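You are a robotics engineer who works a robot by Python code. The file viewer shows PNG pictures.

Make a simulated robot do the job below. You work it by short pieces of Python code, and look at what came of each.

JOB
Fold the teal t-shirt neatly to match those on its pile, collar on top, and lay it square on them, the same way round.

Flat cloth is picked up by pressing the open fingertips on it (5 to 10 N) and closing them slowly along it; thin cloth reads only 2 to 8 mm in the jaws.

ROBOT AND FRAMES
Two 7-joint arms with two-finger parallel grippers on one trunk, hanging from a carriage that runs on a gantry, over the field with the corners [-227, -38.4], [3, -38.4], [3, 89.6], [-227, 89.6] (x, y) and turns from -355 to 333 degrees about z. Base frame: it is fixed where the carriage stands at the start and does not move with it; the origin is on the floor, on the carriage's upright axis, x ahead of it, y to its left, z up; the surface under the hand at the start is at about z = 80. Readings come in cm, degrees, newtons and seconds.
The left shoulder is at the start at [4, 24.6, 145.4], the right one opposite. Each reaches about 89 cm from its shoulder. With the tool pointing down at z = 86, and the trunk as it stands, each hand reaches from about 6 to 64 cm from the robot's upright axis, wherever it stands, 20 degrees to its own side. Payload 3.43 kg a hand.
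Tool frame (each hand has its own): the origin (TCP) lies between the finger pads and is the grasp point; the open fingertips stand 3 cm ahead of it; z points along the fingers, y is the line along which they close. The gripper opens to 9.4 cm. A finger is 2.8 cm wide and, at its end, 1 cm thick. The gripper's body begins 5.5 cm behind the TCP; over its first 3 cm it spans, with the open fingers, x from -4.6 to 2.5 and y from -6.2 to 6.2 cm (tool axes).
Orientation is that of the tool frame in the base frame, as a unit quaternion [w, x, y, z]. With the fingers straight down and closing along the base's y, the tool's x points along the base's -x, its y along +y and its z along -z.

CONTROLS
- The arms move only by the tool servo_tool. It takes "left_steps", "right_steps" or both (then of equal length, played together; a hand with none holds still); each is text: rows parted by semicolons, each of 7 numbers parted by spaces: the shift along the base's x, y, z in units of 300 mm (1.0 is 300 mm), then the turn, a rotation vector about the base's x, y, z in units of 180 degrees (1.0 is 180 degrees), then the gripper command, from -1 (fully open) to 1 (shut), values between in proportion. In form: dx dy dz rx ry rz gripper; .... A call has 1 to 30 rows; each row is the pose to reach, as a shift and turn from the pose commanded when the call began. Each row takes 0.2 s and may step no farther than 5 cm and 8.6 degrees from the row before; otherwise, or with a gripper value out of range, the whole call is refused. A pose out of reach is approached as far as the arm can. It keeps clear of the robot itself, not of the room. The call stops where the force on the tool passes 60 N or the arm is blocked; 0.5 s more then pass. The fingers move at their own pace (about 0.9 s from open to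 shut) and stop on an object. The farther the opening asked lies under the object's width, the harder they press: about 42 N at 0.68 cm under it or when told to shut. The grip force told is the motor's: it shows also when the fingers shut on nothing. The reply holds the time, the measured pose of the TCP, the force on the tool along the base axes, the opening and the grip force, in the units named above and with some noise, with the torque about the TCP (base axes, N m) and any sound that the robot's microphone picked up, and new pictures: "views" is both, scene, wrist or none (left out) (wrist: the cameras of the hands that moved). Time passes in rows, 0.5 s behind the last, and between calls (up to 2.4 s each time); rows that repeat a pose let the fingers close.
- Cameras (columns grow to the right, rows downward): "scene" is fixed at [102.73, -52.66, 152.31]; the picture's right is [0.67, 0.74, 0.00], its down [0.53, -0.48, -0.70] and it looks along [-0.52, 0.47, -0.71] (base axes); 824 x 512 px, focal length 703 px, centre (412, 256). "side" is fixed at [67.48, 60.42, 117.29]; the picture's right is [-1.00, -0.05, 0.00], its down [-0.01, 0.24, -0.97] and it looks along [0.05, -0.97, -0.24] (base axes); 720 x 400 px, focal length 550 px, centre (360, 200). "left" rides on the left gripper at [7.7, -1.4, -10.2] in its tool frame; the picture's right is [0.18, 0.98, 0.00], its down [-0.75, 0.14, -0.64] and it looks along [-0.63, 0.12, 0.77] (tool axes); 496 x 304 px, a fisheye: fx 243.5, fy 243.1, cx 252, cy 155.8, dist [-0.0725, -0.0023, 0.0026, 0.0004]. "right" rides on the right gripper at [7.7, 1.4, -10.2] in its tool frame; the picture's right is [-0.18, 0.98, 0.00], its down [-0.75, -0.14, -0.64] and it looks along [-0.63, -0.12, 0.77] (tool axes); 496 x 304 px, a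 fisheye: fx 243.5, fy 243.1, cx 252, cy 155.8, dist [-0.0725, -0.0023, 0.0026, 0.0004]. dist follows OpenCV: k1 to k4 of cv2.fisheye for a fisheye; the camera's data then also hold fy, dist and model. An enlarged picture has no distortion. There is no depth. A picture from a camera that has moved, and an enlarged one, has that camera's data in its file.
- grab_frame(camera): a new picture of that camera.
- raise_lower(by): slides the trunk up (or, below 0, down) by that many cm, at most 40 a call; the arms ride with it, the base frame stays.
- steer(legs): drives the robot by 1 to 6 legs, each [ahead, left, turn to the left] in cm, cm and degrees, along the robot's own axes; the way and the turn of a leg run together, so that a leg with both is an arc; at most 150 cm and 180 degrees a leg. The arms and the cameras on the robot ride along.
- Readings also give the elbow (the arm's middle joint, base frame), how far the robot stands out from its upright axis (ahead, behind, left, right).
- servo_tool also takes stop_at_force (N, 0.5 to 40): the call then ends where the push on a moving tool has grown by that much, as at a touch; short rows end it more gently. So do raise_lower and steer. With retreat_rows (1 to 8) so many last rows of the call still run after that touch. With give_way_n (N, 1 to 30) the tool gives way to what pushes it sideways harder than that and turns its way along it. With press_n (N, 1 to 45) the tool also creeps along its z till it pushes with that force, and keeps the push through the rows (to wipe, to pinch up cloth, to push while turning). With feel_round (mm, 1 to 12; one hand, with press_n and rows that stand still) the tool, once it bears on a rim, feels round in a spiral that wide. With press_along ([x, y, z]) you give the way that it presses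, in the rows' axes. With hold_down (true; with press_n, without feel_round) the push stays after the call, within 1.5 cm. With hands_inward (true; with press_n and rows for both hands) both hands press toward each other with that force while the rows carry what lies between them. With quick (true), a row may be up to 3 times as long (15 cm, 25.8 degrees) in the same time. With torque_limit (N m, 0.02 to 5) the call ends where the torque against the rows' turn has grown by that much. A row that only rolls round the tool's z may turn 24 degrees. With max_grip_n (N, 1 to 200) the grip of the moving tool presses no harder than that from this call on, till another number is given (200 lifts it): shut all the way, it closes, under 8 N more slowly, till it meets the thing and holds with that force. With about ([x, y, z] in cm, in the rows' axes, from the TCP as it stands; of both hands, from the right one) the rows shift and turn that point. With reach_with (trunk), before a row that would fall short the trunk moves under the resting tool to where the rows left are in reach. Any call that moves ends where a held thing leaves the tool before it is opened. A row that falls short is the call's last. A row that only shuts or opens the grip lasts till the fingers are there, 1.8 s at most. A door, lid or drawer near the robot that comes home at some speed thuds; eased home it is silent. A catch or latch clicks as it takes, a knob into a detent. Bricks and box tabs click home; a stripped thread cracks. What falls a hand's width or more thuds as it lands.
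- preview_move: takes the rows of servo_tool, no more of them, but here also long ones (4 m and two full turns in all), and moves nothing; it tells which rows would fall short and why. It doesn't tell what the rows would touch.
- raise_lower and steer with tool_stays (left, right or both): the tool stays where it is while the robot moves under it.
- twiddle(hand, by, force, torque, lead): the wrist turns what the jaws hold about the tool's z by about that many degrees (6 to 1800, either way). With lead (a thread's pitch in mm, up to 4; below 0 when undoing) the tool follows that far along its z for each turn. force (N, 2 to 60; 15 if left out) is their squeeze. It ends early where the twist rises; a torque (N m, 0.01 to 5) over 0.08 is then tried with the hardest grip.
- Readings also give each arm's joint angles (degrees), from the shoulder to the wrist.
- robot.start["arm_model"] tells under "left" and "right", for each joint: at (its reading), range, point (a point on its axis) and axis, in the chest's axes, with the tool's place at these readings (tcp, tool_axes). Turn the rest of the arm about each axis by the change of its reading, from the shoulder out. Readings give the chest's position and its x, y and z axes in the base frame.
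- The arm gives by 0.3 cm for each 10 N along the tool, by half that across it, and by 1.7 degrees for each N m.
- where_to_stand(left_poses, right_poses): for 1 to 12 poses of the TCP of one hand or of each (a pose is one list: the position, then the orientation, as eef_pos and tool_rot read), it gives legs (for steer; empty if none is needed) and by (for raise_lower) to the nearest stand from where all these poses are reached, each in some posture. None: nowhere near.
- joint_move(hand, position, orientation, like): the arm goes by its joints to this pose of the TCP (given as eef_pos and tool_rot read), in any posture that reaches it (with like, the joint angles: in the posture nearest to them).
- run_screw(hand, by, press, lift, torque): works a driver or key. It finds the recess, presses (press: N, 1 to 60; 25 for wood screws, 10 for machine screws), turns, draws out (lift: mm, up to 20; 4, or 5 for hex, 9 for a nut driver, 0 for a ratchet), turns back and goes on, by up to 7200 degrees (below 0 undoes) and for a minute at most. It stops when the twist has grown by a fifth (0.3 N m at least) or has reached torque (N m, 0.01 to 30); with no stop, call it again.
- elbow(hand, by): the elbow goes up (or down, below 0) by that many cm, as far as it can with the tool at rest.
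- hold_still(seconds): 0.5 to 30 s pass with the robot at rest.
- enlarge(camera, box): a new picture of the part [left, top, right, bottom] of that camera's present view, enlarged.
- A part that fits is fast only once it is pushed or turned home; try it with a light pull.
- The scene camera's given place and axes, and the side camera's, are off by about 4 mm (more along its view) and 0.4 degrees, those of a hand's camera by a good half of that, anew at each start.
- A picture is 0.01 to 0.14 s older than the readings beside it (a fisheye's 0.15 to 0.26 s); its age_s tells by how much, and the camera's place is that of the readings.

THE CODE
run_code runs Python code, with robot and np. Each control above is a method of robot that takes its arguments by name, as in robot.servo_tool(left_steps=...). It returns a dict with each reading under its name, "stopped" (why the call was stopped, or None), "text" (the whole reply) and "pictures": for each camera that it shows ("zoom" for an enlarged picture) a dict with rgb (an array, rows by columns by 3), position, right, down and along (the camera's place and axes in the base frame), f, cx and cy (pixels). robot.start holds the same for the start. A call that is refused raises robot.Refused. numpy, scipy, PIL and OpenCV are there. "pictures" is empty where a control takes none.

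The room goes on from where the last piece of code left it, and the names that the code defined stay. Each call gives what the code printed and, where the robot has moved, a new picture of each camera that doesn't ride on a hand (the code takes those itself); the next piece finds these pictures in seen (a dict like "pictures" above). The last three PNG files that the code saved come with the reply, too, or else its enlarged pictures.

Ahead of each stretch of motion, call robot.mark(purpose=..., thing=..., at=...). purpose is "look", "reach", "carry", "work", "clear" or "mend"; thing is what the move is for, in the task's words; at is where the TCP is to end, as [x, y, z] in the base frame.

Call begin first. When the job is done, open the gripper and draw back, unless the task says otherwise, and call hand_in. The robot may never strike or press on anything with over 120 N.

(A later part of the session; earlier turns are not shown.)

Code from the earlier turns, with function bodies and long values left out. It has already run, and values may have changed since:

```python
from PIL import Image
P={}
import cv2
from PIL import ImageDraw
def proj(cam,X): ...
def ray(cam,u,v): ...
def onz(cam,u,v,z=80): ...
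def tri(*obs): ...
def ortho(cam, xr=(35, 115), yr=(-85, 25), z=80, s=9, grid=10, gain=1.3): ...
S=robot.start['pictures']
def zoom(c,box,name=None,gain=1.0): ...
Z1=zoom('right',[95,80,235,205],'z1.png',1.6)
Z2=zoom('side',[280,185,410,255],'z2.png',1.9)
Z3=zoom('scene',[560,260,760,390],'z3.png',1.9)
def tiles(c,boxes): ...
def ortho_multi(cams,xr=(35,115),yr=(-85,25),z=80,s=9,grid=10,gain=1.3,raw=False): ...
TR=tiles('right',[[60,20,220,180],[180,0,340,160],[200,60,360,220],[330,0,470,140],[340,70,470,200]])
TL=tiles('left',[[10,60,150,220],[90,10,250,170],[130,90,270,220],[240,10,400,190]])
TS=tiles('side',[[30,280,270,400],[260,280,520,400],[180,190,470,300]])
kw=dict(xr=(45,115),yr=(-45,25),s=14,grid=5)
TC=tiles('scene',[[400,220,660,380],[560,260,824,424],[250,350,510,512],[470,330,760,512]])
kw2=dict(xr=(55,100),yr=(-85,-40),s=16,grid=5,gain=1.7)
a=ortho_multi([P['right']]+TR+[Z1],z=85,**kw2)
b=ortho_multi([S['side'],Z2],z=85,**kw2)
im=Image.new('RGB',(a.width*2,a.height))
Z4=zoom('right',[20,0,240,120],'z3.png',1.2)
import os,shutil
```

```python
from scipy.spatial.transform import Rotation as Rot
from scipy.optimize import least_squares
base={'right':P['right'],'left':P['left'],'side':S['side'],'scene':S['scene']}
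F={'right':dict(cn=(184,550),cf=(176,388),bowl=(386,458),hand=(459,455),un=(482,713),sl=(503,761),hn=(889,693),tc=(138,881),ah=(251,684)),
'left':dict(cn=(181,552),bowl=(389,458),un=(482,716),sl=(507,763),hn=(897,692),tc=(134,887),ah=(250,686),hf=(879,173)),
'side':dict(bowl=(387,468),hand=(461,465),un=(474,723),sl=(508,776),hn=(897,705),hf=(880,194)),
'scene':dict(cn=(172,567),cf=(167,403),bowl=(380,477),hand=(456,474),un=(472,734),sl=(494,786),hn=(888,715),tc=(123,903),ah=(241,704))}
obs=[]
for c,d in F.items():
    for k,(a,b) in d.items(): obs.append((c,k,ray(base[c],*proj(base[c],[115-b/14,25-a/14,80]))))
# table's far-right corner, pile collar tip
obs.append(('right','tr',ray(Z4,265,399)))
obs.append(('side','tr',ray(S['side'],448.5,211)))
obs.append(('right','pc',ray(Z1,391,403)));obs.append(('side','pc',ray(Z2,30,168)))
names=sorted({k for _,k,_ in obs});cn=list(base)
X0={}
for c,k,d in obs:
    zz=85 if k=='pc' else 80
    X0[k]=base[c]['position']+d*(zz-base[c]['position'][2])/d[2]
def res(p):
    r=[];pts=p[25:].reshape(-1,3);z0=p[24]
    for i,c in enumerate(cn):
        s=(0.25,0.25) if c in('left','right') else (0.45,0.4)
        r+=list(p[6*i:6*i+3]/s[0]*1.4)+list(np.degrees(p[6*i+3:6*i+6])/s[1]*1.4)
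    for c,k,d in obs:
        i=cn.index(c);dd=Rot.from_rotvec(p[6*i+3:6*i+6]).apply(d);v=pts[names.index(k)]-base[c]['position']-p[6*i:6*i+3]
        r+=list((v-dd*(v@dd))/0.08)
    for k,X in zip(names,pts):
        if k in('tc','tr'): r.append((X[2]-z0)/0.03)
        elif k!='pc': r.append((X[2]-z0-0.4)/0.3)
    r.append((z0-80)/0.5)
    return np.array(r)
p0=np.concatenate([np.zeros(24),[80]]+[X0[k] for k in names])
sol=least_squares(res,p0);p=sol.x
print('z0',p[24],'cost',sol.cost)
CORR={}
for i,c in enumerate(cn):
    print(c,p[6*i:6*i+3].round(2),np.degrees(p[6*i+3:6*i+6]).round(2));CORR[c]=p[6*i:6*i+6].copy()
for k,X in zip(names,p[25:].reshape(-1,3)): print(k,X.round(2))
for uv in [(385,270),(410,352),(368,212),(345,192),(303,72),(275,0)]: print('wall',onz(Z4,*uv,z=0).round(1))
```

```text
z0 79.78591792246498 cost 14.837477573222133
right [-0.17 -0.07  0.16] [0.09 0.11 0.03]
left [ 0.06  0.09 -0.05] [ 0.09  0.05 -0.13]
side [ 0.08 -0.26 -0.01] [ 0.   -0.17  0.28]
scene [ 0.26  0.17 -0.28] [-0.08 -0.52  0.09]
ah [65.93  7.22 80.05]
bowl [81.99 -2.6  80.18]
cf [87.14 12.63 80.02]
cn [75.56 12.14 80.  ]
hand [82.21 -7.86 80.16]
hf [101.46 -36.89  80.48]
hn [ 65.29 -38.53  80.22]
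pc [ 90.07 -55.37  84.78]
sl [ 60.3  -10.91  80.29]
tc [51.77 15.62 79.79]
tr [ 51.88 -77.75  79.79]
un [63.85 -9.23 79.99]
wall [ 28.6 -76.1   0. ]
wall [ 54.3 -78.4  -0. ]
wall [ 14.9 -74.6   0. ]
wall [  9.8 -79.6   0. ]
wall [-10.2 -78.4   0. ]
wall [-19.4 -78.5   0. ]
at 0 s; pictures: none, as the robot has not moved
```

```python
def fix(cam,name):
    c=dict(cam)
    if name in('scene','side'):
        R=Rot.from_rotvec(CORR[name][3:]);c['position']=cam['position']+CORR[name][:3]
        for k in('right','down','along'): c[k]=R.apply(cam[k])
    return c
AM=robot.start['arm_model']
def rod(a,t):
    a=a/np.linalg.norm(a);K=np.array([[0,-a[2],a[1]],[a[2],0,-a[0]],[-a[1],a[0],0]])
    return np.eye(3)+np.sin(t)*K+(1-np.cos(t))*K@K
MOD={h:dict(at=np.array(AM[h]['at']),pt=np.array(AM[h]['point']),ax=np.array(AM[h]['axis']),tcp=np.array(AM[h]['tcp']),R=np.array(AM[h]['tool_axes']).T,rg=np.array(AM[h]['range'])) for h in AM}
def fk(h,q,st=(0,0,0,145.39)):
    m=MOD[h];R=rod(np.array([0,0,1.]),np.radians(st[2]));t=np.array([st[0],st[1],st[3]],float);pts=[]
    for i in range(7):
        pts.append(R@m['pt'][i]+t)
        Ri=rod(m['ax'][i],np.radians(q[i]-m['at'][i]));t=t+R@(m['pt'][i]-Ri@m['pt'][i]);R=R@Ri
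    return R@m['tcp']+t,R@m['R'],np.array(pts)
def ik(h,p,R,q0,st,w=0.002):
    m=MOD[h];lo=m['rg'][:,0]+1;hi=m['rg'][:,1]-1;q0=np.clip(q0,lo+.01,hi-.01)
    def f(q):
        a,b,_=fk(h,q,st)
        return np.concatenate([a-p,Rot.from_matrix(b@R.T).as_rotvec()*25,w*(q-q0)])
    s=least_squares(f,q0,bounds=(lo,hi),max_nfev=80)
    return s.x,np.linalg.norm(s.fun[:3]),np.degrees(np.linalg.norm(s.fun[3:6])/25)
R0=np.diag([-1.,1,-1])
def Rz(a): return rod(np.array([0,0,1.]),np.radians(a))
def Ry(a): return rod(np.array([0,1.,0]),np.radians(a))
def Rx(a): return rod(np.array([1.,0,0]),np.radians(a))
# tilt>0 : fingers lean forward (+x)
def ori(yaw,tilt=0,az=0): return Rz(az)@Ry(-tilt)@Rz(yaw)@R0
np.set_printoptions(precision=1,suppress=True,linewidth=160)
for zc in (108,114,120):
  st=(3,-14.6,0,zc);print('chest',zc)
  for h,y,yaw in(('left',7,-90),('right',-36.2,90)):
    q=np.array([60,0,0,40,0,-95,0.])
    for (x,z,t) in [(57,95,0),(73.6,88,0),(73.6,82.8,0),(66,105,15),(54,121,40),(66,110,35),(78,101,35),(66,94,35),(55,83,35)]:
        q,e,er=ik(h,np.array([x,y,z]),ori(yaw,t),q,st)
        print(h,(x,z,t),q,round(e,2),round(er,1),'elbow',fk(h,q,st)[2][3])
```

```text
chest 108
left (57, 95, 0) [  32.7   -1.9   -2.9  105.1   -0.  -114.   -86.5] 8.27 23.8 elbow [27.9  8.8 81.2]
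left (73.6, 88, 0) [  64.8   -2.3   -1.1   47.    -0.  -111.9  -87.4] 0.0 0.0 elbow [39.   8.6 96.4]
left (73.6, 82.8, 0) [  61.1   -2.3   -1.2   45.6   -0.  -106.7  -87.4] 0.0 0.0 elbow [38.2  8.6 94.4]
left (66, 105, 15) [  58.7   -2.1   -2.2   82.6   -0.  -114.   -86.9] 5.81 12.4 elbow [37.6  8.6 93.1]
left (54, 121, 40) [  55.8   -1.1   -3.7  118.8    0.  -114.   -86.1] 6.58 20.6 elbow [36.8  9.2 91.5]
left (66, 110, 35) [  57.2   -1.3   -3.2   97.2    0.  -114.   -86.5] 2.06 5.5 elbow [37.2  9.1 92.3]
left (78, 101, 35) [ 61.7  -1.4  -2.8  70.5  -0.1 -97.2 -86.7] 0.0 0.0 elbow [38.3  9.  94.7]
left (66, 94, 35) [  38.    -0.2   -4.3  103.6    0.1 -106.7  -85.8] 0.0 0.0 elbow [30.3  9.7 83.2]
left (55, 83, 35) [  11.1    2.9   -6.4  124.1    0.4 -100.   -83.3] 0.0 0.0 elbow [16.6 11.4 75.4]
right (57, 95, 0) [  32.6   -1.9   -2.9  105.2   -0.  -114.   -86.5] 8.26 23.9 elbow [ 27.9 -38.   81.2]
right (73.6, 88, 0) [  64.8   -2.3   -1.1   47.1    0.  -111.9  -87.4] 0.0 0.0 elbow [ 39.  -37.8  96.4]
right (73.6, 82.8, 0) [  61.1   -2.3   -1.3   45.7   -0.  -106.8  -87.4] 0.0 0.0 elbow [ 38.1 -37.8  94.4]
right (66, 105, 15) [  58.6   -2.1   -2.2   82.7   -0.  -114.   -86.9] 5.81 12.4 elbow [ 37.5 -37.8  93.1]
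right (54, 121, 40) [  55.7   -1.    -3.8  118.9    0.  -114.   -86.1] 6.57 20.6 elbow [ 36.7 -38.4  91.5]
right (66, 110, 35) [  57.2   -1.3   -3.2   97.3   -0.  -114.   -86.5] 2.06 5.5 elbow [ 37.2 -38.3  92.3]
right (78, 101, 35) [ 61.6  -1.4  -2.8  70.5  -0.1 -97.2 -86.7] 0.0 0.0 elbow [ 38.3 -38.2  94.7]
right (66, 94, 35) [  38.    -0.2   -4.3  103.6    0.1 -106.7  -85.8] 0.0 0.0 elbow [ 30.3 -38.9  83.2]
right (55, 83, 35) [  11.1    3.    -6.5  124.1    0.4 -100.   -83.3] 0.0 0.0 elbow [ 16.6 -40.6  75.4]
chest 114
left (57, 95, 0) [  28.4   -1.6   -3.   103.9   -0.  -114.   -86.5] 6.42 18.3 elbow [25.8  8.9 85.7]
left (73.6, 88, 0) [  60.7   -2.3   -1.3   45.1   -0.1 -105.8  -87.4] 0.0 0.0 elbow [ 38.    8.6 100.2]
left (73.6, 82.8, 0) [ 58.5  -2.2  -1.3  40.8  -0.1 -99.4 -87.3] 0.0 0.0 elbow [37.5  8.6 99. ]
left (66, 105, 15) [  51.    -1.9   -2.6   87.4    0.  -114.   -86.8] 4.06 9.4 elbow [35.3  8.8 95.1]
left (54, 121, 40) [  46.3   -0.5   -4.2  124.8    0.  -114.   -85.7] 5.36 17.1 elbow [33.7  9.5 92.9]
left (66, 110, 35) [  50.2   -1.    -3.6  100.9    0.  -114.   -86.2] 0.74 2.1 elbow [35.   9.2 94.7]
left (78, 101, 35) [ 55.1  -1.2  -3.2  72.3  -0.1 -92.4 -86.5] 0.0 0.0 elbow [36.6  9.2 97.2]
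left (66, 94, 35) [ 31.2   0.3  -4.7 103.2   0.2 -99.4 -85.4] 0.0 0.0 elbow [27.2 10.  86.6]
left (55, 83, 35) [  5.    4.2  -7.3 120.3   1.1 -90.1 -82.7] 0.0 0.0 elbow [13.1 12.1 80.6]
right (57, 95, 0) [  28.3   -1.6   -3.   103.9   -0.  -114.   -86.5] 6.42 18.3 elbow [ 25.8 -38.1  85.7]
right (73.6, 88, 0) [  60.6   -2.3   -1.3   45.2   -0.1 -105.9  -87.4] 0.0 0.0 elbow [ 38.  -37.8 100.1]
right (73.6, 82.8, 0) [ 58.5  -2.2  -1.4  41.   -0.1 -99.4 -87.4] 0.0 0.0 elbow [ 37.5 -37.8  99. ]
right (66, 105, 15) [  50.9   -1.9   -2.6   87.5   -0.  -114.   -86.8] 4.06 9.4 elbow [ 35.3 -38.   95.1]
right (54, 121, 40) [  46.3   -0.4   -4.3  124.8    0.  -114.   -85.7] 5.36 17.1 elbow [ 33.6 -38.7  92.8]
right (66, 110, 35) [  50.1   -1.    -3.6  100.9   -0.  -114.   -86.2] 0.74 2.1 elbow [ 35.  -38.4  94.7]
right (78, 101, 35) [ 55.   -1.2  -3.2  72.3  -0.1 -92.4 -86.5] 0.0 0.0 elbow [ 36.5 -38.4  97.2]
right (66, 94, 35) [ 31.1   0.4  -4.7 103.2   0.2 -99.4 -85.4] 0.0 0.0 elbow [ 27.2 -39.2  86.6]
right (55, 83, 35) [  5.    4.2  -7.3 120.3   1.1 -90.  -82.7] 0.0 0.0 elbow [ 13.  -41.3  80.6]
chest 120
left (57, 95, 0) [  25.4   -1.5   -3.1  101.    -0.  -114.   -86.5] 4.49 12.5 elbow [24.4  9.  90.8]
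left (73.6, 88, 0) [ 58.3  -2.2  -1.3  39.9  -0.1 -98.3 -87.3] 0.0 0.0 elbow [ 37.5   8.6 104.9]
left (73.6, 82.8, 0) [ 58.7  -2.2  -1.3  31.1  -0.1 -89.8 -87.3] 0.0 0.0 elbow [ 37.5   8.6 105.1]
left (66, 105, 15) [  45.1   -1.6   -2.8   89.3   -0.  -114.   -86.7] 2.27 5.4 elbow [33.2  8.9 98.3]
left (54, 121, 40) [  38.1    0.2   -4.7  128.6    0.  -114.   -85.3] 3.97 12.7 elbow [30.4  9.9 95.3]
left (66, 110, 35) [  43.1   -0.6   -4.   103.     0.  -111.1  -86. ] 0.0 0.0 elbow [32.4  9.5 97.4]
left (78, 101, 35) [ 49.5  -0.9  -3.5  72.1  -0.1 -86.6 -86.2] 0.0 0.0 elbow [ 34.8   9.3 100.4]
left (66, 94, 35) [ 25.3   0.9  -5.2 101.1   0.4 -91.4 -85.1] 0.0 0.0 elbow [24.3 10.3 90.7]
left (55, 83, 35) [  0.7   5.1  -8.2 114.9   2.4 -80.2 -82.8] 0.0 0.0 elbow [10.5 12.6 86.3]
right (57, 95, 0) [  25.4   -1.5   -3.1  101.1   -0.  -114.   -86.5] 4.48 12.5 elbow [ 24.3 -38.2  90.7]
right (73.6, 88, 0) [ 58.3  -2.2  -1.3  40.   -0.1 -98.3 -87.3] 0.0 0.0 elbow [ 37.4 -37.9 104.9]
right (73.6, 82.8, 0) [ 58.6  -2.2  -1.4  31.2  -0.1 -89.8 -87.3] 0.0 0.0 elbow [ 37.5 -37.8 105. ]
right (66, 105, 15) [  45.1   -1.6   -2.8   89.3   -0.  -114.   -86.7] 2.27 5.4 elbow [ 33.2 -38.1  98.3]
right (54, 121, 40) [  38.1    0.2   -4.7  128.6    0.  -114.   -85.3] 3.97 12.7 elbow [ 30.4 -39.1  95.3]
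right (66, 110, 35) [  43.1   -0.5   -4.   103.     0.1 -111.1  -86. ] 0.0 0.0 elbow [ 32.4 -38.7  97.4]
right (78, 101, 35) [ 49.4  -0.9  -3.5  72.2  -0.1 -86.6 -86.3] 0.0 0.0 elbow [ 34.8 -38.5 100.3]
right (66, 94, 35) [ 25.3   0.9  -5.2 101.2   0.4 -91.4 -85.1] 0.0 0.0 elbow [ 24.3 -39.5  90.7]
right (55, 83, 35) [  0.6   5.1  -8.2 114.9   2.4 -80.2 -82.8] 0.0 0.0 elbow [ 10.5 -41.8  86.3]
at 0 s; pictures: none, as the robot has not moved
```

```python
from scipy.interpolate import PchipInterpolator, CubicSpline
ST=dict(robot.start)
def upd(r,show=True):
    for k,v in r.items():
        if k not in('pictures',): ST[k]=v
    if show:
        print('t',r.get('time_s'),'stopped:',r.get('stopped'))
        for h in('left','right'):
            print(' ',h,ST[h+'_eef_pos'],ST[h+'_tool_rot'],'F',ST[h+'_force'],'w',ST[h+'_grip_width'],'gf',ST[h+'_finger_force'],'q',ST[h+'_joint angles'])
        print('  base',ST['robot x, y, heading'],'chest',ST['chest position'])
        ex=[l for l in r['text'].split('\n') if not any(l.startswith(k) for k in('time_s','left_','right_','trunk travel','robot x','stands out','chest'))]
        if ex: print('  ',ex)
    return r
def q2R(q): return Rot.from_quat([q[1],q[2],q[3],q[0]]).as_matrix()
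def R2q(R):
    q=Rot.from_matrix(R).as_quat();return [float(q[3]),float(q[0]),float(q[1]),float(q[2])]
def pose(h): return np.array(ST[h+'_eef_pos'],float),q2R(ST[h+'_tool_rot'])
def g_of(w): return float(np.clip(1-w/4.7,-1,1))
def rows_txt(h,traj):
    p0,R0_=pose(h);out=[]
    for p,R,g in traj:
        d=(np.array(p)-p0)/30;rv=Rot.from_matrix(R@R0_.T).as_rotvec()/np.pi
        out.append(' '.join('%.5f'%v for v in list(d)+list(rv)+[g]))
    return '; '.join(out)
def ease(t): return t*t*(3-2*t)*0.6+0.4*t
def line(h,p1,R1,g0,g1,n,start=None):
    p0,Ra=start if start else pose(h);rv=Rot.from_matrix(R1@Ra.T).as_rotvec()
    return [(p0+(np.array(p1)-p0)*s,Rot.from_rotvec(rv*s).as_matrix()@Ra,g0+(g1-g0)*s) for s in ease(np.arange(1,n+1)/n)]
def stand(): 
    b=ST['robot x, y, heading'];return (b[0],b[1],b[2],ST['chest position'][2])
PL=np.array([71.85,6.9]);PR=np.array([73.55,-36.2])
robot.mark(purpose='reach',thing='teal t-shirt',at=[73.55,-36.2,82.8])
r=upd(robot.steer(legs=[[2.8,-14.7,0.1]]))
st=stand()
for h,p,yaw in(('left',PL,-87.7),('right',PR,92.3)):
    q,e,er=ik(h,np.array([p[0],p[1],112]),ori(yaw),np.array([60,0,0,40,0,-95,-87.]),st);print(h,q,e,er)
QR=q
tl=line('left',[PL[0],PL[1],112],ori(-87.7),-1,g_of(6),15)
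print(robot.preview_move(left_steps=rows_txt('left',tl))['text'])
```

```text
t 1.6 stopped: None
  left [56.71, -4.75, 104.48] [0.0, -0.002, 1.0, 0.0] F [-0.2, 0.6, -0.7] w 9.4 gf 0.1 q [23.3, -6.0, -16.5, 83.4, 3.8, -107.3, 13.9]
  right [58.77, -49.56, 113.88] [0.0, -0.001, 1.0, 0.0] F [-0.4, 0.9, -0.5] w 9.4 gf 0.0 q [101.7, 42.6, -119.8, 79.7, -70.0, 12.3, 127.1]
  base [2.5, -14.92, -0.1] chest [2.84, -14.74, 145.39]
left [ 54.   -1.9  -1.5  45.7   0.7 -99.7 -85.8] 0.00023768254936735038 0.0003106604529611092
right [ 60.   -2.5  -1.3  34.6  -1.4 -94.6 -88.3] 0.00017270414340354238 0.00028765325539350297
left hand would fall short: row 4, 5, 6, 7, 8, 9, 10, 11, 12, 13, 14, 15 (row 4: the arm would meet the robot's body; short by 1.2 cm and 5.0 degrees; another posture of the arm reaches the last pose; with reach_with the robot looks for a place from which the rows are in reach)
at 2 s; pictures: scene, side
```

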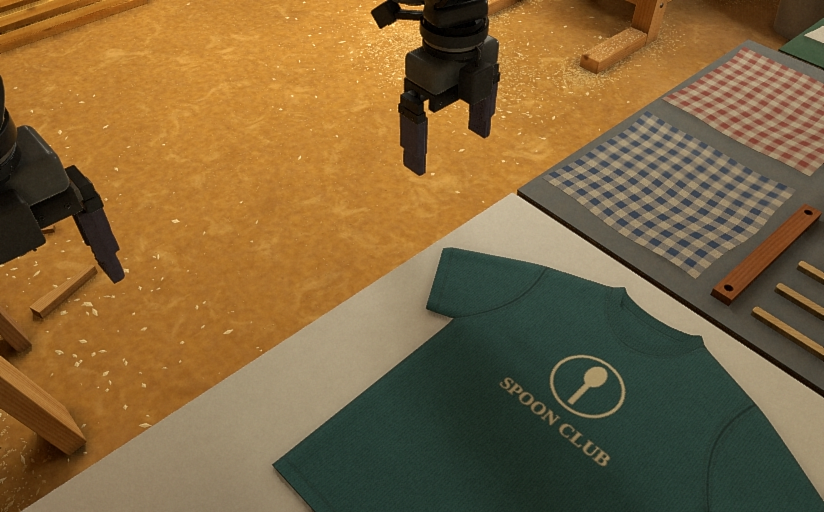

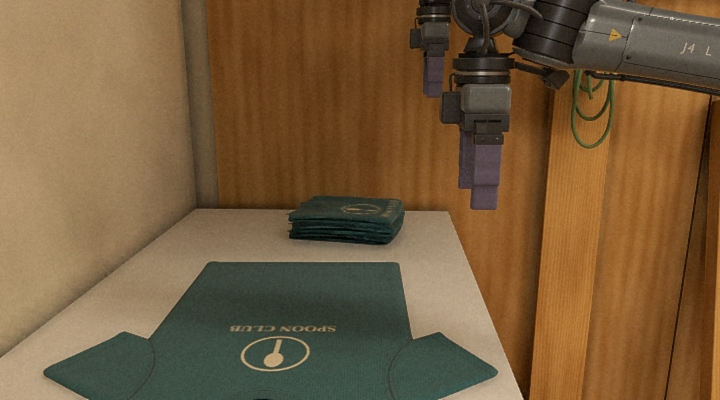

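```python
def path(h,wps,n,eased=True,start=None):
    # wps: list of (pos,R,g); smooth through them
    p0,Ra=start if start else pose(h)
    ps=np.array([p0]+[w[0] for w in wps],float);Rs=[Ra]+[w[1] for w in wps]
    return ps,Rs
def prev(**k):
    t=robot.preview_move(**k)['text'];return t
p0,Ra=pose('left')
def mk(fp,fr,n=15,z=112,yaw=-87.7):
    out=[]
    for t in np.arange(1,n+1)/n:
        out.append((p0+(np.array([PL[0],PL[1],z])-p0)*fp(t),ori(yaw*fr(t)),-1+0.723*t))
    return out
print(1,prev(left_steps=rows_txt('left',mk(ease,lambda t:0))))
print(2,prev(left_steps=rows_txt('left',mk(lambda t:ease(min(1,t*1.6)),lambda t:ease(max(0,(t-.25)/.75)),n=20))))
print(3,prev(left_steps=rows_txt('left',mk(ease,ease,yaw=92.3))))
for i,(p,R,g) in enumerate(tl[:7]):
    print(i+1,ik('left',p,R,np.array(ST['left_joint angles']),st))
```

```text
1 every row is in reach
2 every row is in reach
3 every row is in reach
1 (array([  24.3,   -6.1,  -14.9,   82.2,    2.4, -107.2,   11.1]), np.float64(2.9093547832277363e-05), np.float64(0.00010721280960126067))
2 (array([  25.4,   -6.3,  -13.3,   81.1,    0.4, -107.3,    7.4]), np.float64(5.846578669490144e-05), np.float64(0.0002341382848256242))
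3 (array([  26.8,   -6.5,  -11.4,   79.7,   -2. , -107.3,    2.8]), np.float64(9.475276301688793e-05), np.float64(0.00038954816332670213))
4 (array([  28.6,   -6.7,   -9.2,   77.9,   -4.8, -107.3,   -2.4]), np.float64(0.00013667828411835248), np.float64(0.0005665054801951887))
5 (array([  30.6,   -6.8,   -6.9,   75.8,   -7.9, -107.2,   -8.1]), np.float64(0.000183409511811537), np.float64(0.0007586407088804345))
6 (array([  33. ,   -6.8,   -4.5,   73.2,  -11.2, -107. ,  -14. ]), np.float64(0.00023471688911859976), np.float64(0.0009603879087675014))
7 (array([  35.5,   -6.7,   -2.2,   70.2,  -14.6, -106.6,  -20.1]), np.float64(0.0002912568191247004), np.float64(0.0011672991617010574))
at 2 s; pictures: scene, side
```

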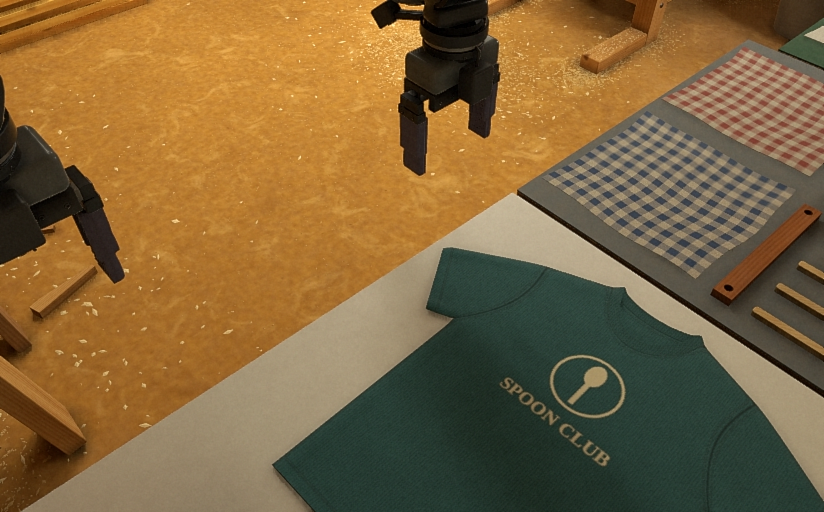

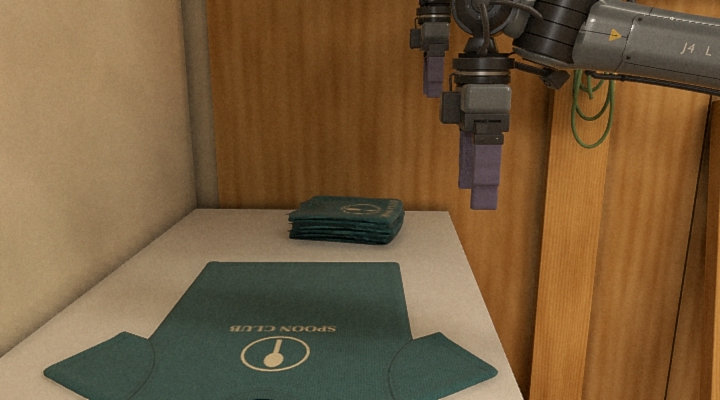

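```python
robot.mark(purpose='reach',thing='teal t-shirt, at the shoulder',at=[71.85,6.9,82.8])
r=upd(robot.servo_tool(left_steps=rows_txt('left',mk(lambda t:ease(min(1,t*1.5)),lambda t:ease(max(0,(t-.22)/.78)),n=19)))) if 'every row' in prev(left_steps=rows_txt('left',mk(lambda t:ease(min(1,t*1.5)),lambda t:ease(max(0,(t-.22)/.78)),n=19))) else upd(robot.servo_tool(left_steps=rows_txt('left',mk(lambda t:ease(min(1,t*1.6)),lambda t:ease(max(0,(t-.25)/.75)),n=20))))
robot.mark(purpose='reach',thing='teal t-shirt, at the hem',at=[73.55,-36.2,82.8])
try:
    r=upd(robot.joint_move(hand='right',position=[PR[0],PR[1],112.0],orientation=R2q(ori(92.3)),like=[float(v) for v in QR]))
except robot.Refused as e: print('refused',e)
def hands(tag='',sc=2):
    out={}
    for c in('left','right'):
        v=robot.grab_frame(camera=c)['pictures'][c];out[c]=v
    im=Image.new('RGB',(496*2,304));im.paste(Image.fromarray(out['left']['rgb']),(0,0));im.paste(Image.fromarray(out['right']['rgb']),(496,0))
    im.resize((int(992*1.6),int(304*1.6)),Image.LANCZOS).save('hands.png');return out
H1=hands()
```

```text
t 2.5 stopped: stopped in row 3 (left hand): the arm was blocked (arm near the robot's body); the commanded pose is now the measured one
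  left [57.32, -4.36, 104.83] [0.001, -0.002, 1.0, 0.0] F [1.1, 1.1, -0.9] w 8.9 gf 0.1 q [24.1, -6.0, -15.8, 82.7, 3.7, -107.4, 13.4]
  right [58.8, -49.59, 113.88] [0.0, -0.001, 1.0, 0.0] F [-0.6, 0.8, -0.6] w 9.4 gf 0.0 q [101.7, 42.6, -119.8, 79.7, -70.0, 12.3, 127.1]
  base [2.51, -14.96, -0.1] chest [2.86, -14.77, 145.39]
   ["left joints allow a turn about the tool's z of: [0.0, -200.0]", 'stops so far: 1', "stopped in row 3 (left hand): the arm was blocked (arm near the robot's body); the commanded pose is now the measured one"]
t 4.2 stopped: stopped (left hand): the arm was blocked (arm near the robot's body); the commanded pose is now the measured one
  left [57.3, -4.32, 104.82] [0.001, -0.002, 1.0, 0.0] F [-0.2, -0.2, -0.7] w 8.9 gf 0.0 q [24.2, -6.0, -15.9, 82.9, 3.8, -107.8, 13.3]
  right [65.81, -42.7, 114.65] [0.114, -0.217, 0.97, -0.005] F [0.8, 0.4, -0.1] w 9.4 gf 0.1 q [96.4, 37.2, -110.1, 75.7, -64.0, 2.5, 104.8]
  base [2.5, -14.96, -0.1] chest [2.86, -14.75, 145.13]
   ['stops so far: 2', "stopped (left hand): the arm was blocked (arm near the robot's body); the commanded pose is now the measured one"]
at 4 s; pictures: scene, side, hands.png
```

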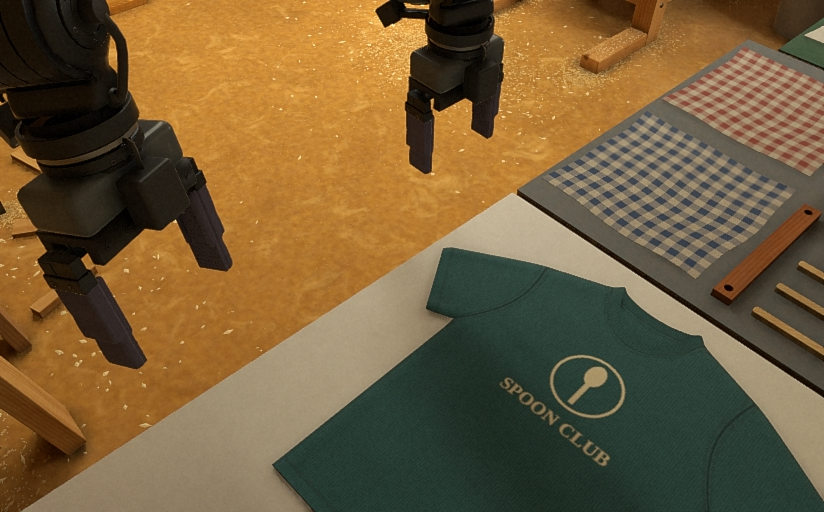

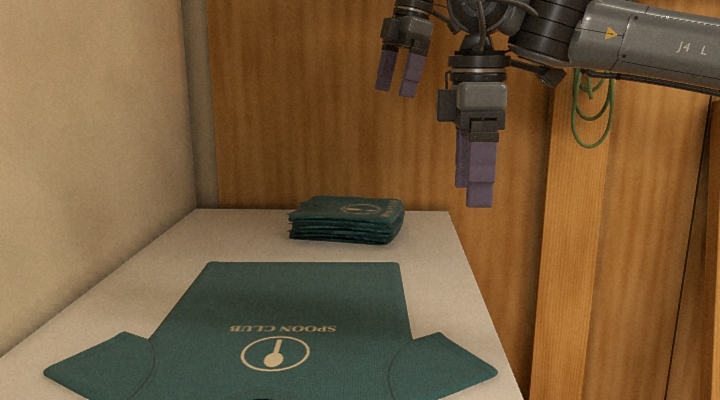

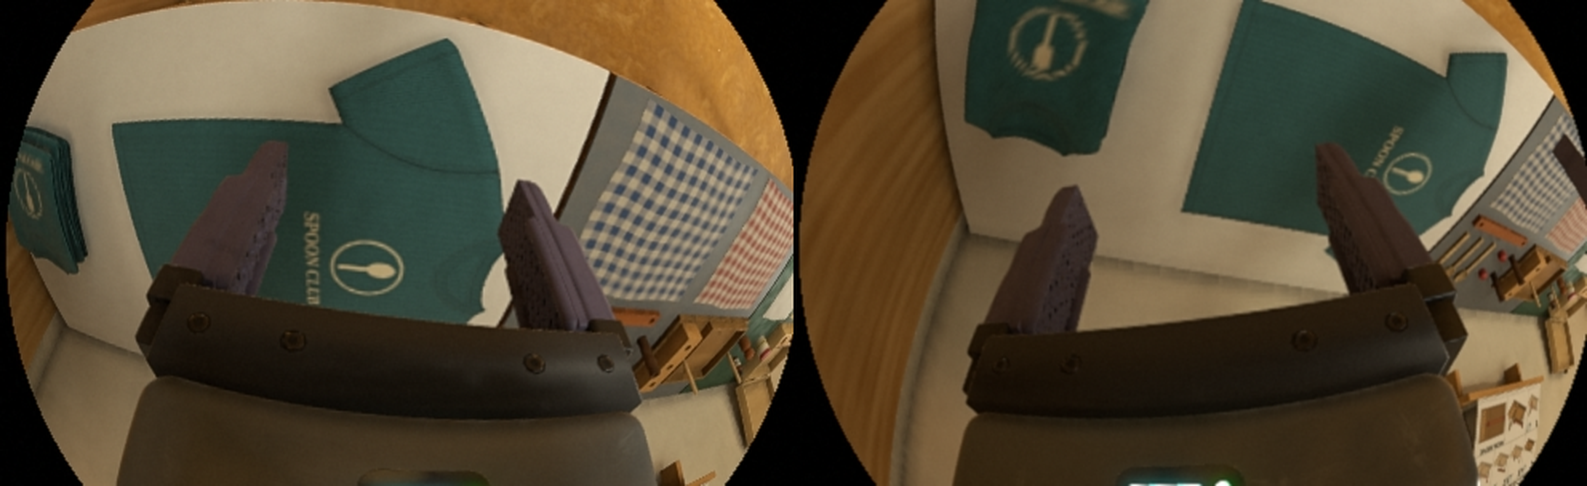

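```python
ZP=zoom('right',[90,0,230,120])
ortho_multi([H1['right'],ZP],z=84.7,xr=(58,98),yr=(-80,-40),s=22,grid=5,gain=1.8).save('o1.png')
zz=zoom('side',[440,0,640,110],'z1.png',1.5)
p0,Ra=pose('left')
def mk2(n=18):
    out=[]
    for t in np.arange(1,n+1)/n:
        s=ease(t);tilt=14*np.sin(np.pi*min(1,t**0.6))
        out.append((p0+(np.array([PL[0],PL[1],112])-p0)*s,ori(-87.7*ease(max(0,(t-.1)/.9)),tilt),-0.9+0.623*t))
    return out
tl=mk2()
print(prev(left_steps=rows_txt('left',tl)))
q=np.array(ST['left_joint angles'])
for p,R,g in tl: 
    q,e,er=ik('left',p,R,q,stand());print(q)
```

```text
every row is in reach
[  21.7   -3.7  -17.3   87.5    3.8 -102.3   14.1]
[ 21.   -2.7 -17.6  89.    3.6 -99.9  13.9]
[ 21.1  -2.3 -16.9  89.4   2.1 -98.4  11.6]
[ 21.6  -2.3 -15.6  89.1   0.1 -97.6   8.4]
[ 22.6  -2.5 -13.9  88.2  -2.4 -97.2   4.3]
[ 24.   -2.8 -11.9  86.8  -5.2 -97.2  -0.4]
[ 25.7  -3.2  -9.7  84.9  -8.3 -97.4  -5.5]
[ 27.8  -3.6  -7.4  82.5 -11.6 -97.8 -11. ]
[ 30.2  -3.9  -5.1  79.8 -14.9 -98.3 -16.7]
[ 32.9  -4.   -2.8  76.5 -18.2 -98.8 -22.3]
[ 35.7  -4.1  -0.7  72.9 -21.4 -99.3 -27.9]
[ 38.8  -3.9   1.2  68.9 -24.3 -99.7 -33.3]
[  41.9   -3.6    2.7   64.5  -27.  -100.   -38.4]
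[  45.1   -3.1    4.    59.9  -29.3 -100.1  -43.2]
[  48.3   -2.4    4.9   55.   -31.1 -100.   -47.5]
[ 51.4  -1.7   5.3  49.9 -32.3 -99.6 -51.4]
[ 54.5  -1.1   5.4  44.9 -32.8 -99.1 -54.8]
[ 57.3  -0.5   5.1  40.  -32.7 -98.5 -57.6]
at 4 s; pictures: scene, side, o1.png, z1.png
```

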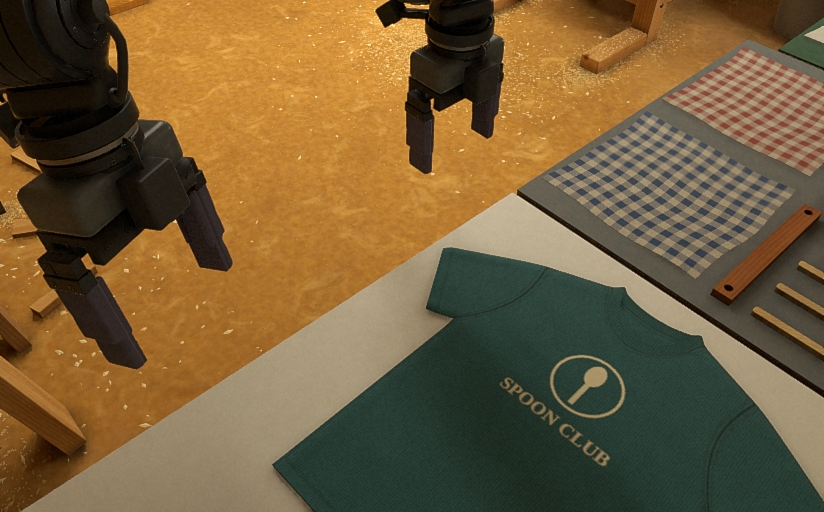

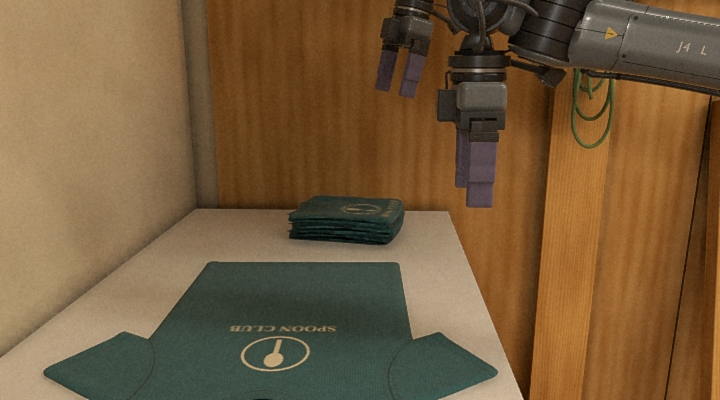

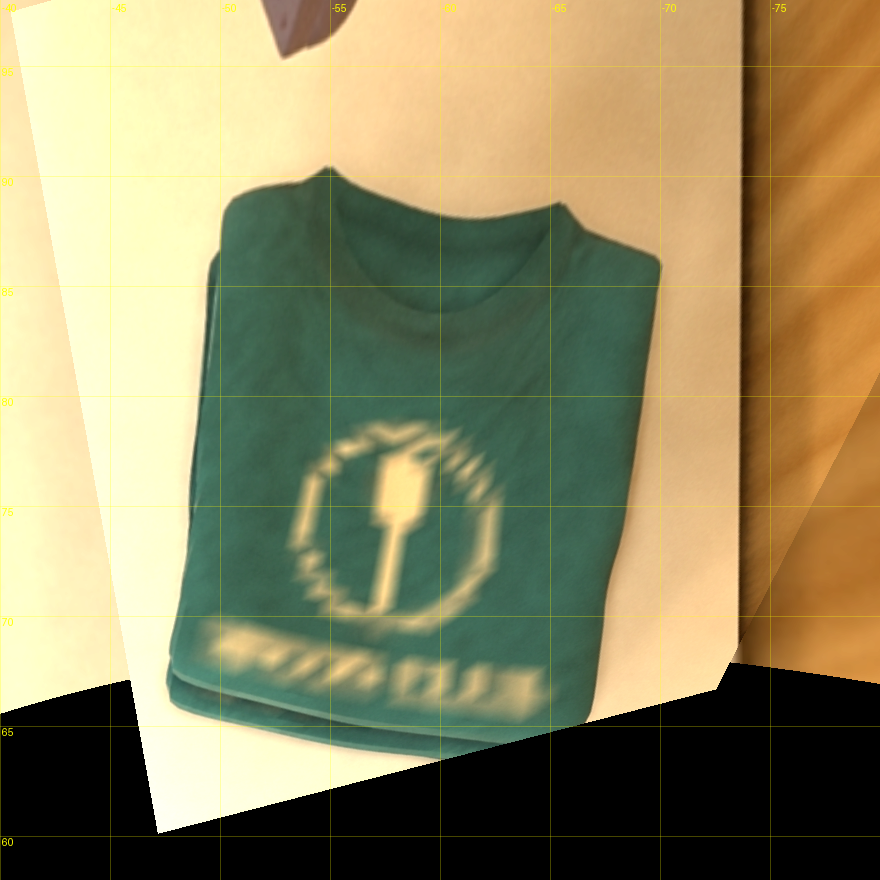

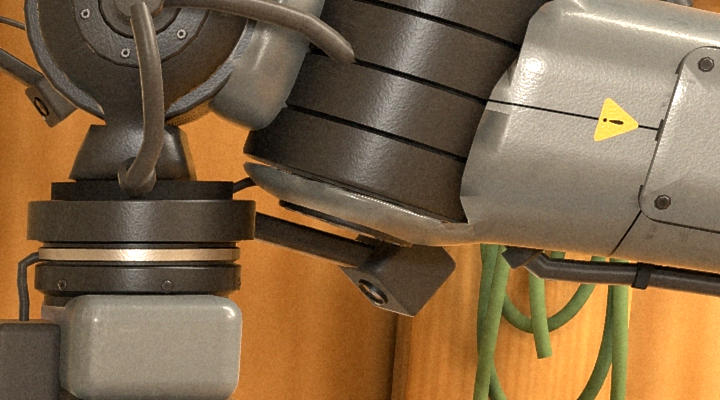

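```python
robot.mark(purpose='reach',thing='teal t-shirt, at the shoulder',at=[71.85,6.9,82.8])
r=upd(robot.servo_tool(left_steps=rows_txt('left',tl)))
if not r['stopped']:
    robot.mark(purpose='reach',thing='teal t-shirt, at the hem',at=[73.55,-36.2,82.8])
    try:
        r=upd(robot.joint_move(hand='right',position=[PR[0],PR[1],112.0],orientation=R2q(ori(92.3)),like=[float(v) for v in QR]))
    except robot.Refused as e: print('refused',e)
H2=hands()
```

```text
t 8.3 stopped: None
  left [71.84, 6.9, 111.99] [-0.002, 0.692, 0.722, -0.001] F [0.1, 0.9, -0.1] w 6.0 gf 0.0 q [56.7, -1.0, 5.3, 41.1, -33.2, -99.2, -57.0]
  right [65.73, -42.82, 114.63] [0.113, -0.216, 0.97, -0.006] F [0.7, 0.1, -0.2] w 9.4 gf 0.1 q [96.4, 37.2, -110.2, 75.7, -64.1, 2.5, 104.9]
  base [2.51, -14.96, -0.1] chest [2.83, -14.78, 145.13]
   ["left joints allow a turn about the tool's z of: [140.0, -310.0]", 'stops so far: 2']
t 12.7 stopped: None
  left [71.82, 6.86, 111.97] [-0.001, 0.691, 0.722, 0.0] F [-0.8, 0.7, -0.2] w 6.0 gf 0.0 q [56.6, -1.0, 5.4, 41.2, -33.5, -99.3, -56.6]
  right [73.52, -36.23, 112.02] [-0.003, 0.721, -0.693, 0.001] F [-0.7, -0.1, -0.1] w 9.4 gf 0.0 q [58.2, -1.7, 0.1, 38.6, -8.2, -96.5, -82.7]
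  base [2.51, -14.96, -0.1] chest [2.83, -14.78, 145.08]
   ['stops so far: 2']
at 13 s; pictures: scene, side, hands.png
```

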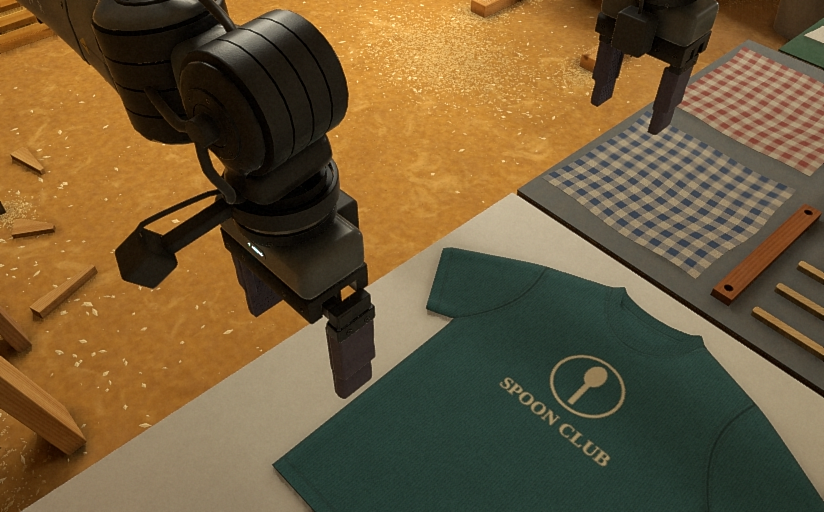

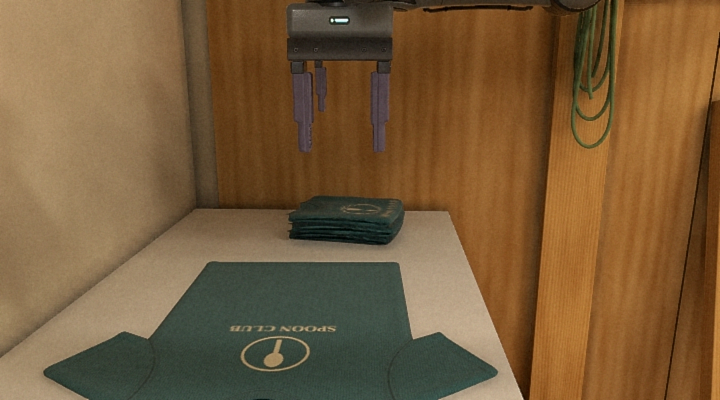

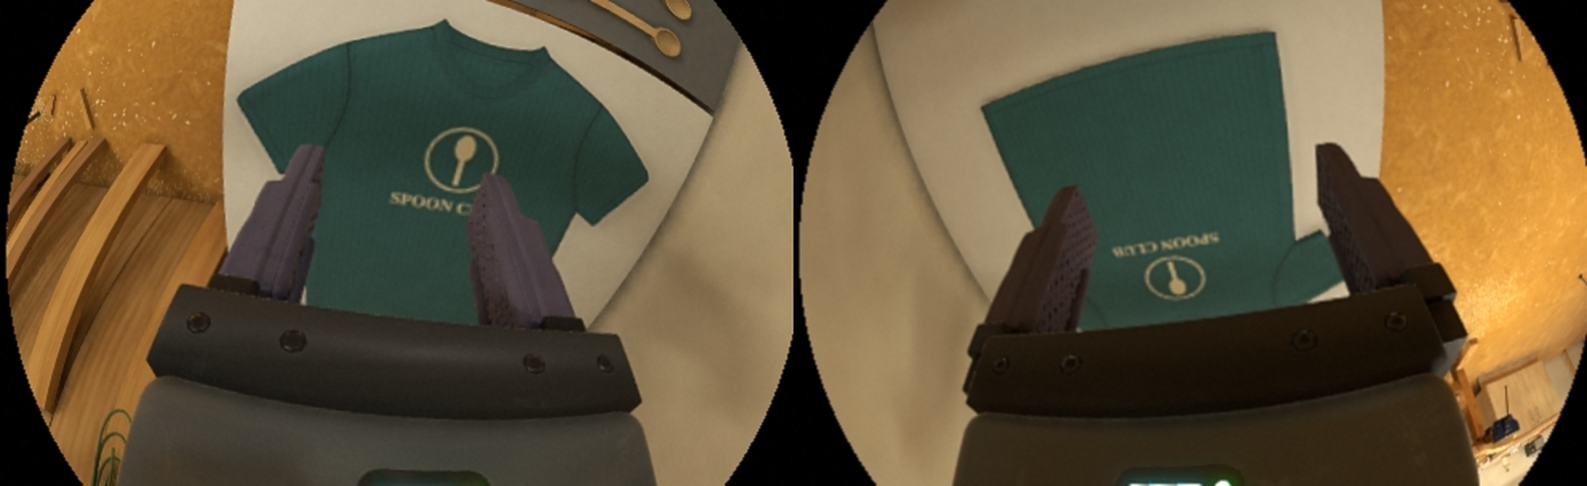

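```python
robot.mark(purpose='reach',thing='teal t-shirt, shoulder and hem',at=[73.55,-36.2,82.8])
r=upd(robot.raise_lower(by=-25))
H3=hands()
def marks(im,pts,xr,yr,s,col=(255,0,0)):
    d=ImageDraw.Draw(im)
    for p in pts:
        u=(yr[1]-p[1])*s;v=(xr[1]-p[0])*s;d.ellipse([u-3,v-3,u+3,v+3],outline=col)
    return im
kwa=dict(xr=(50,115),yr=(-45,20),s=12,grid=5)
a=marks(ortho_multi([H2['left']],z=80.1,**kwa),[PL,PR],kwa['xr'],kwa['yr'],12);b=marks(ortho_multi([H2['right']],z=80.1,**kwa),[PL,PR],kwa['xr'],kwa['yr'],12)
def side_by(ims,name):
    im=Image.new('RGB',(sum(i.width for i in ims),max(i.height for i in ims)));x=0
    for i in ims: im.paste(i,(x,0));x+=i.width
    im.save(name)
side_by([a,b],'o1.png')
ka=dict(xr=(58,88),yr=(-8,17),s=24,grid=5);kb=dict(xr=(58,88),yr=(-46,-21),s=24,grid=5)
side_by([marks(ortho_multi([H3['left']],z=80.1,**ka),[PL],ka['xr'],ka['yr'],24),marks(ortho_multi([H3['right']],z=80.1,**kb),[PR],kb['xr'],kb['yr'],24)],'o2.png')
```

```text
t 16.6 stopped: None
  left [71.84, 6.86, 87.06] [-0.001, 0.691, 0.722, 0.0] F [-0.2, 1.9, 0.1] w 6.0 gf 0.1 q [56.6, -1.0, 5.4, 41.3, -33.4, -99.3, -56.7]
  right [73.55, -36.2, 87.04] [-0.001, 0.722, -0.692, 0.001] F [-1.1, 0.4, -0.6] w 9.4 gf 0.1 q [58.1, -2.0, -0.8, 38.6, -3.2, -96.5, -86.9]
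  base [2.51, -14.96, -0.1] chest [2.85, -14.78, 120.15]
   ['stops so far: 2']
at 17 s; pictures: scene, side, hands.png, o1.png, o2.png
```

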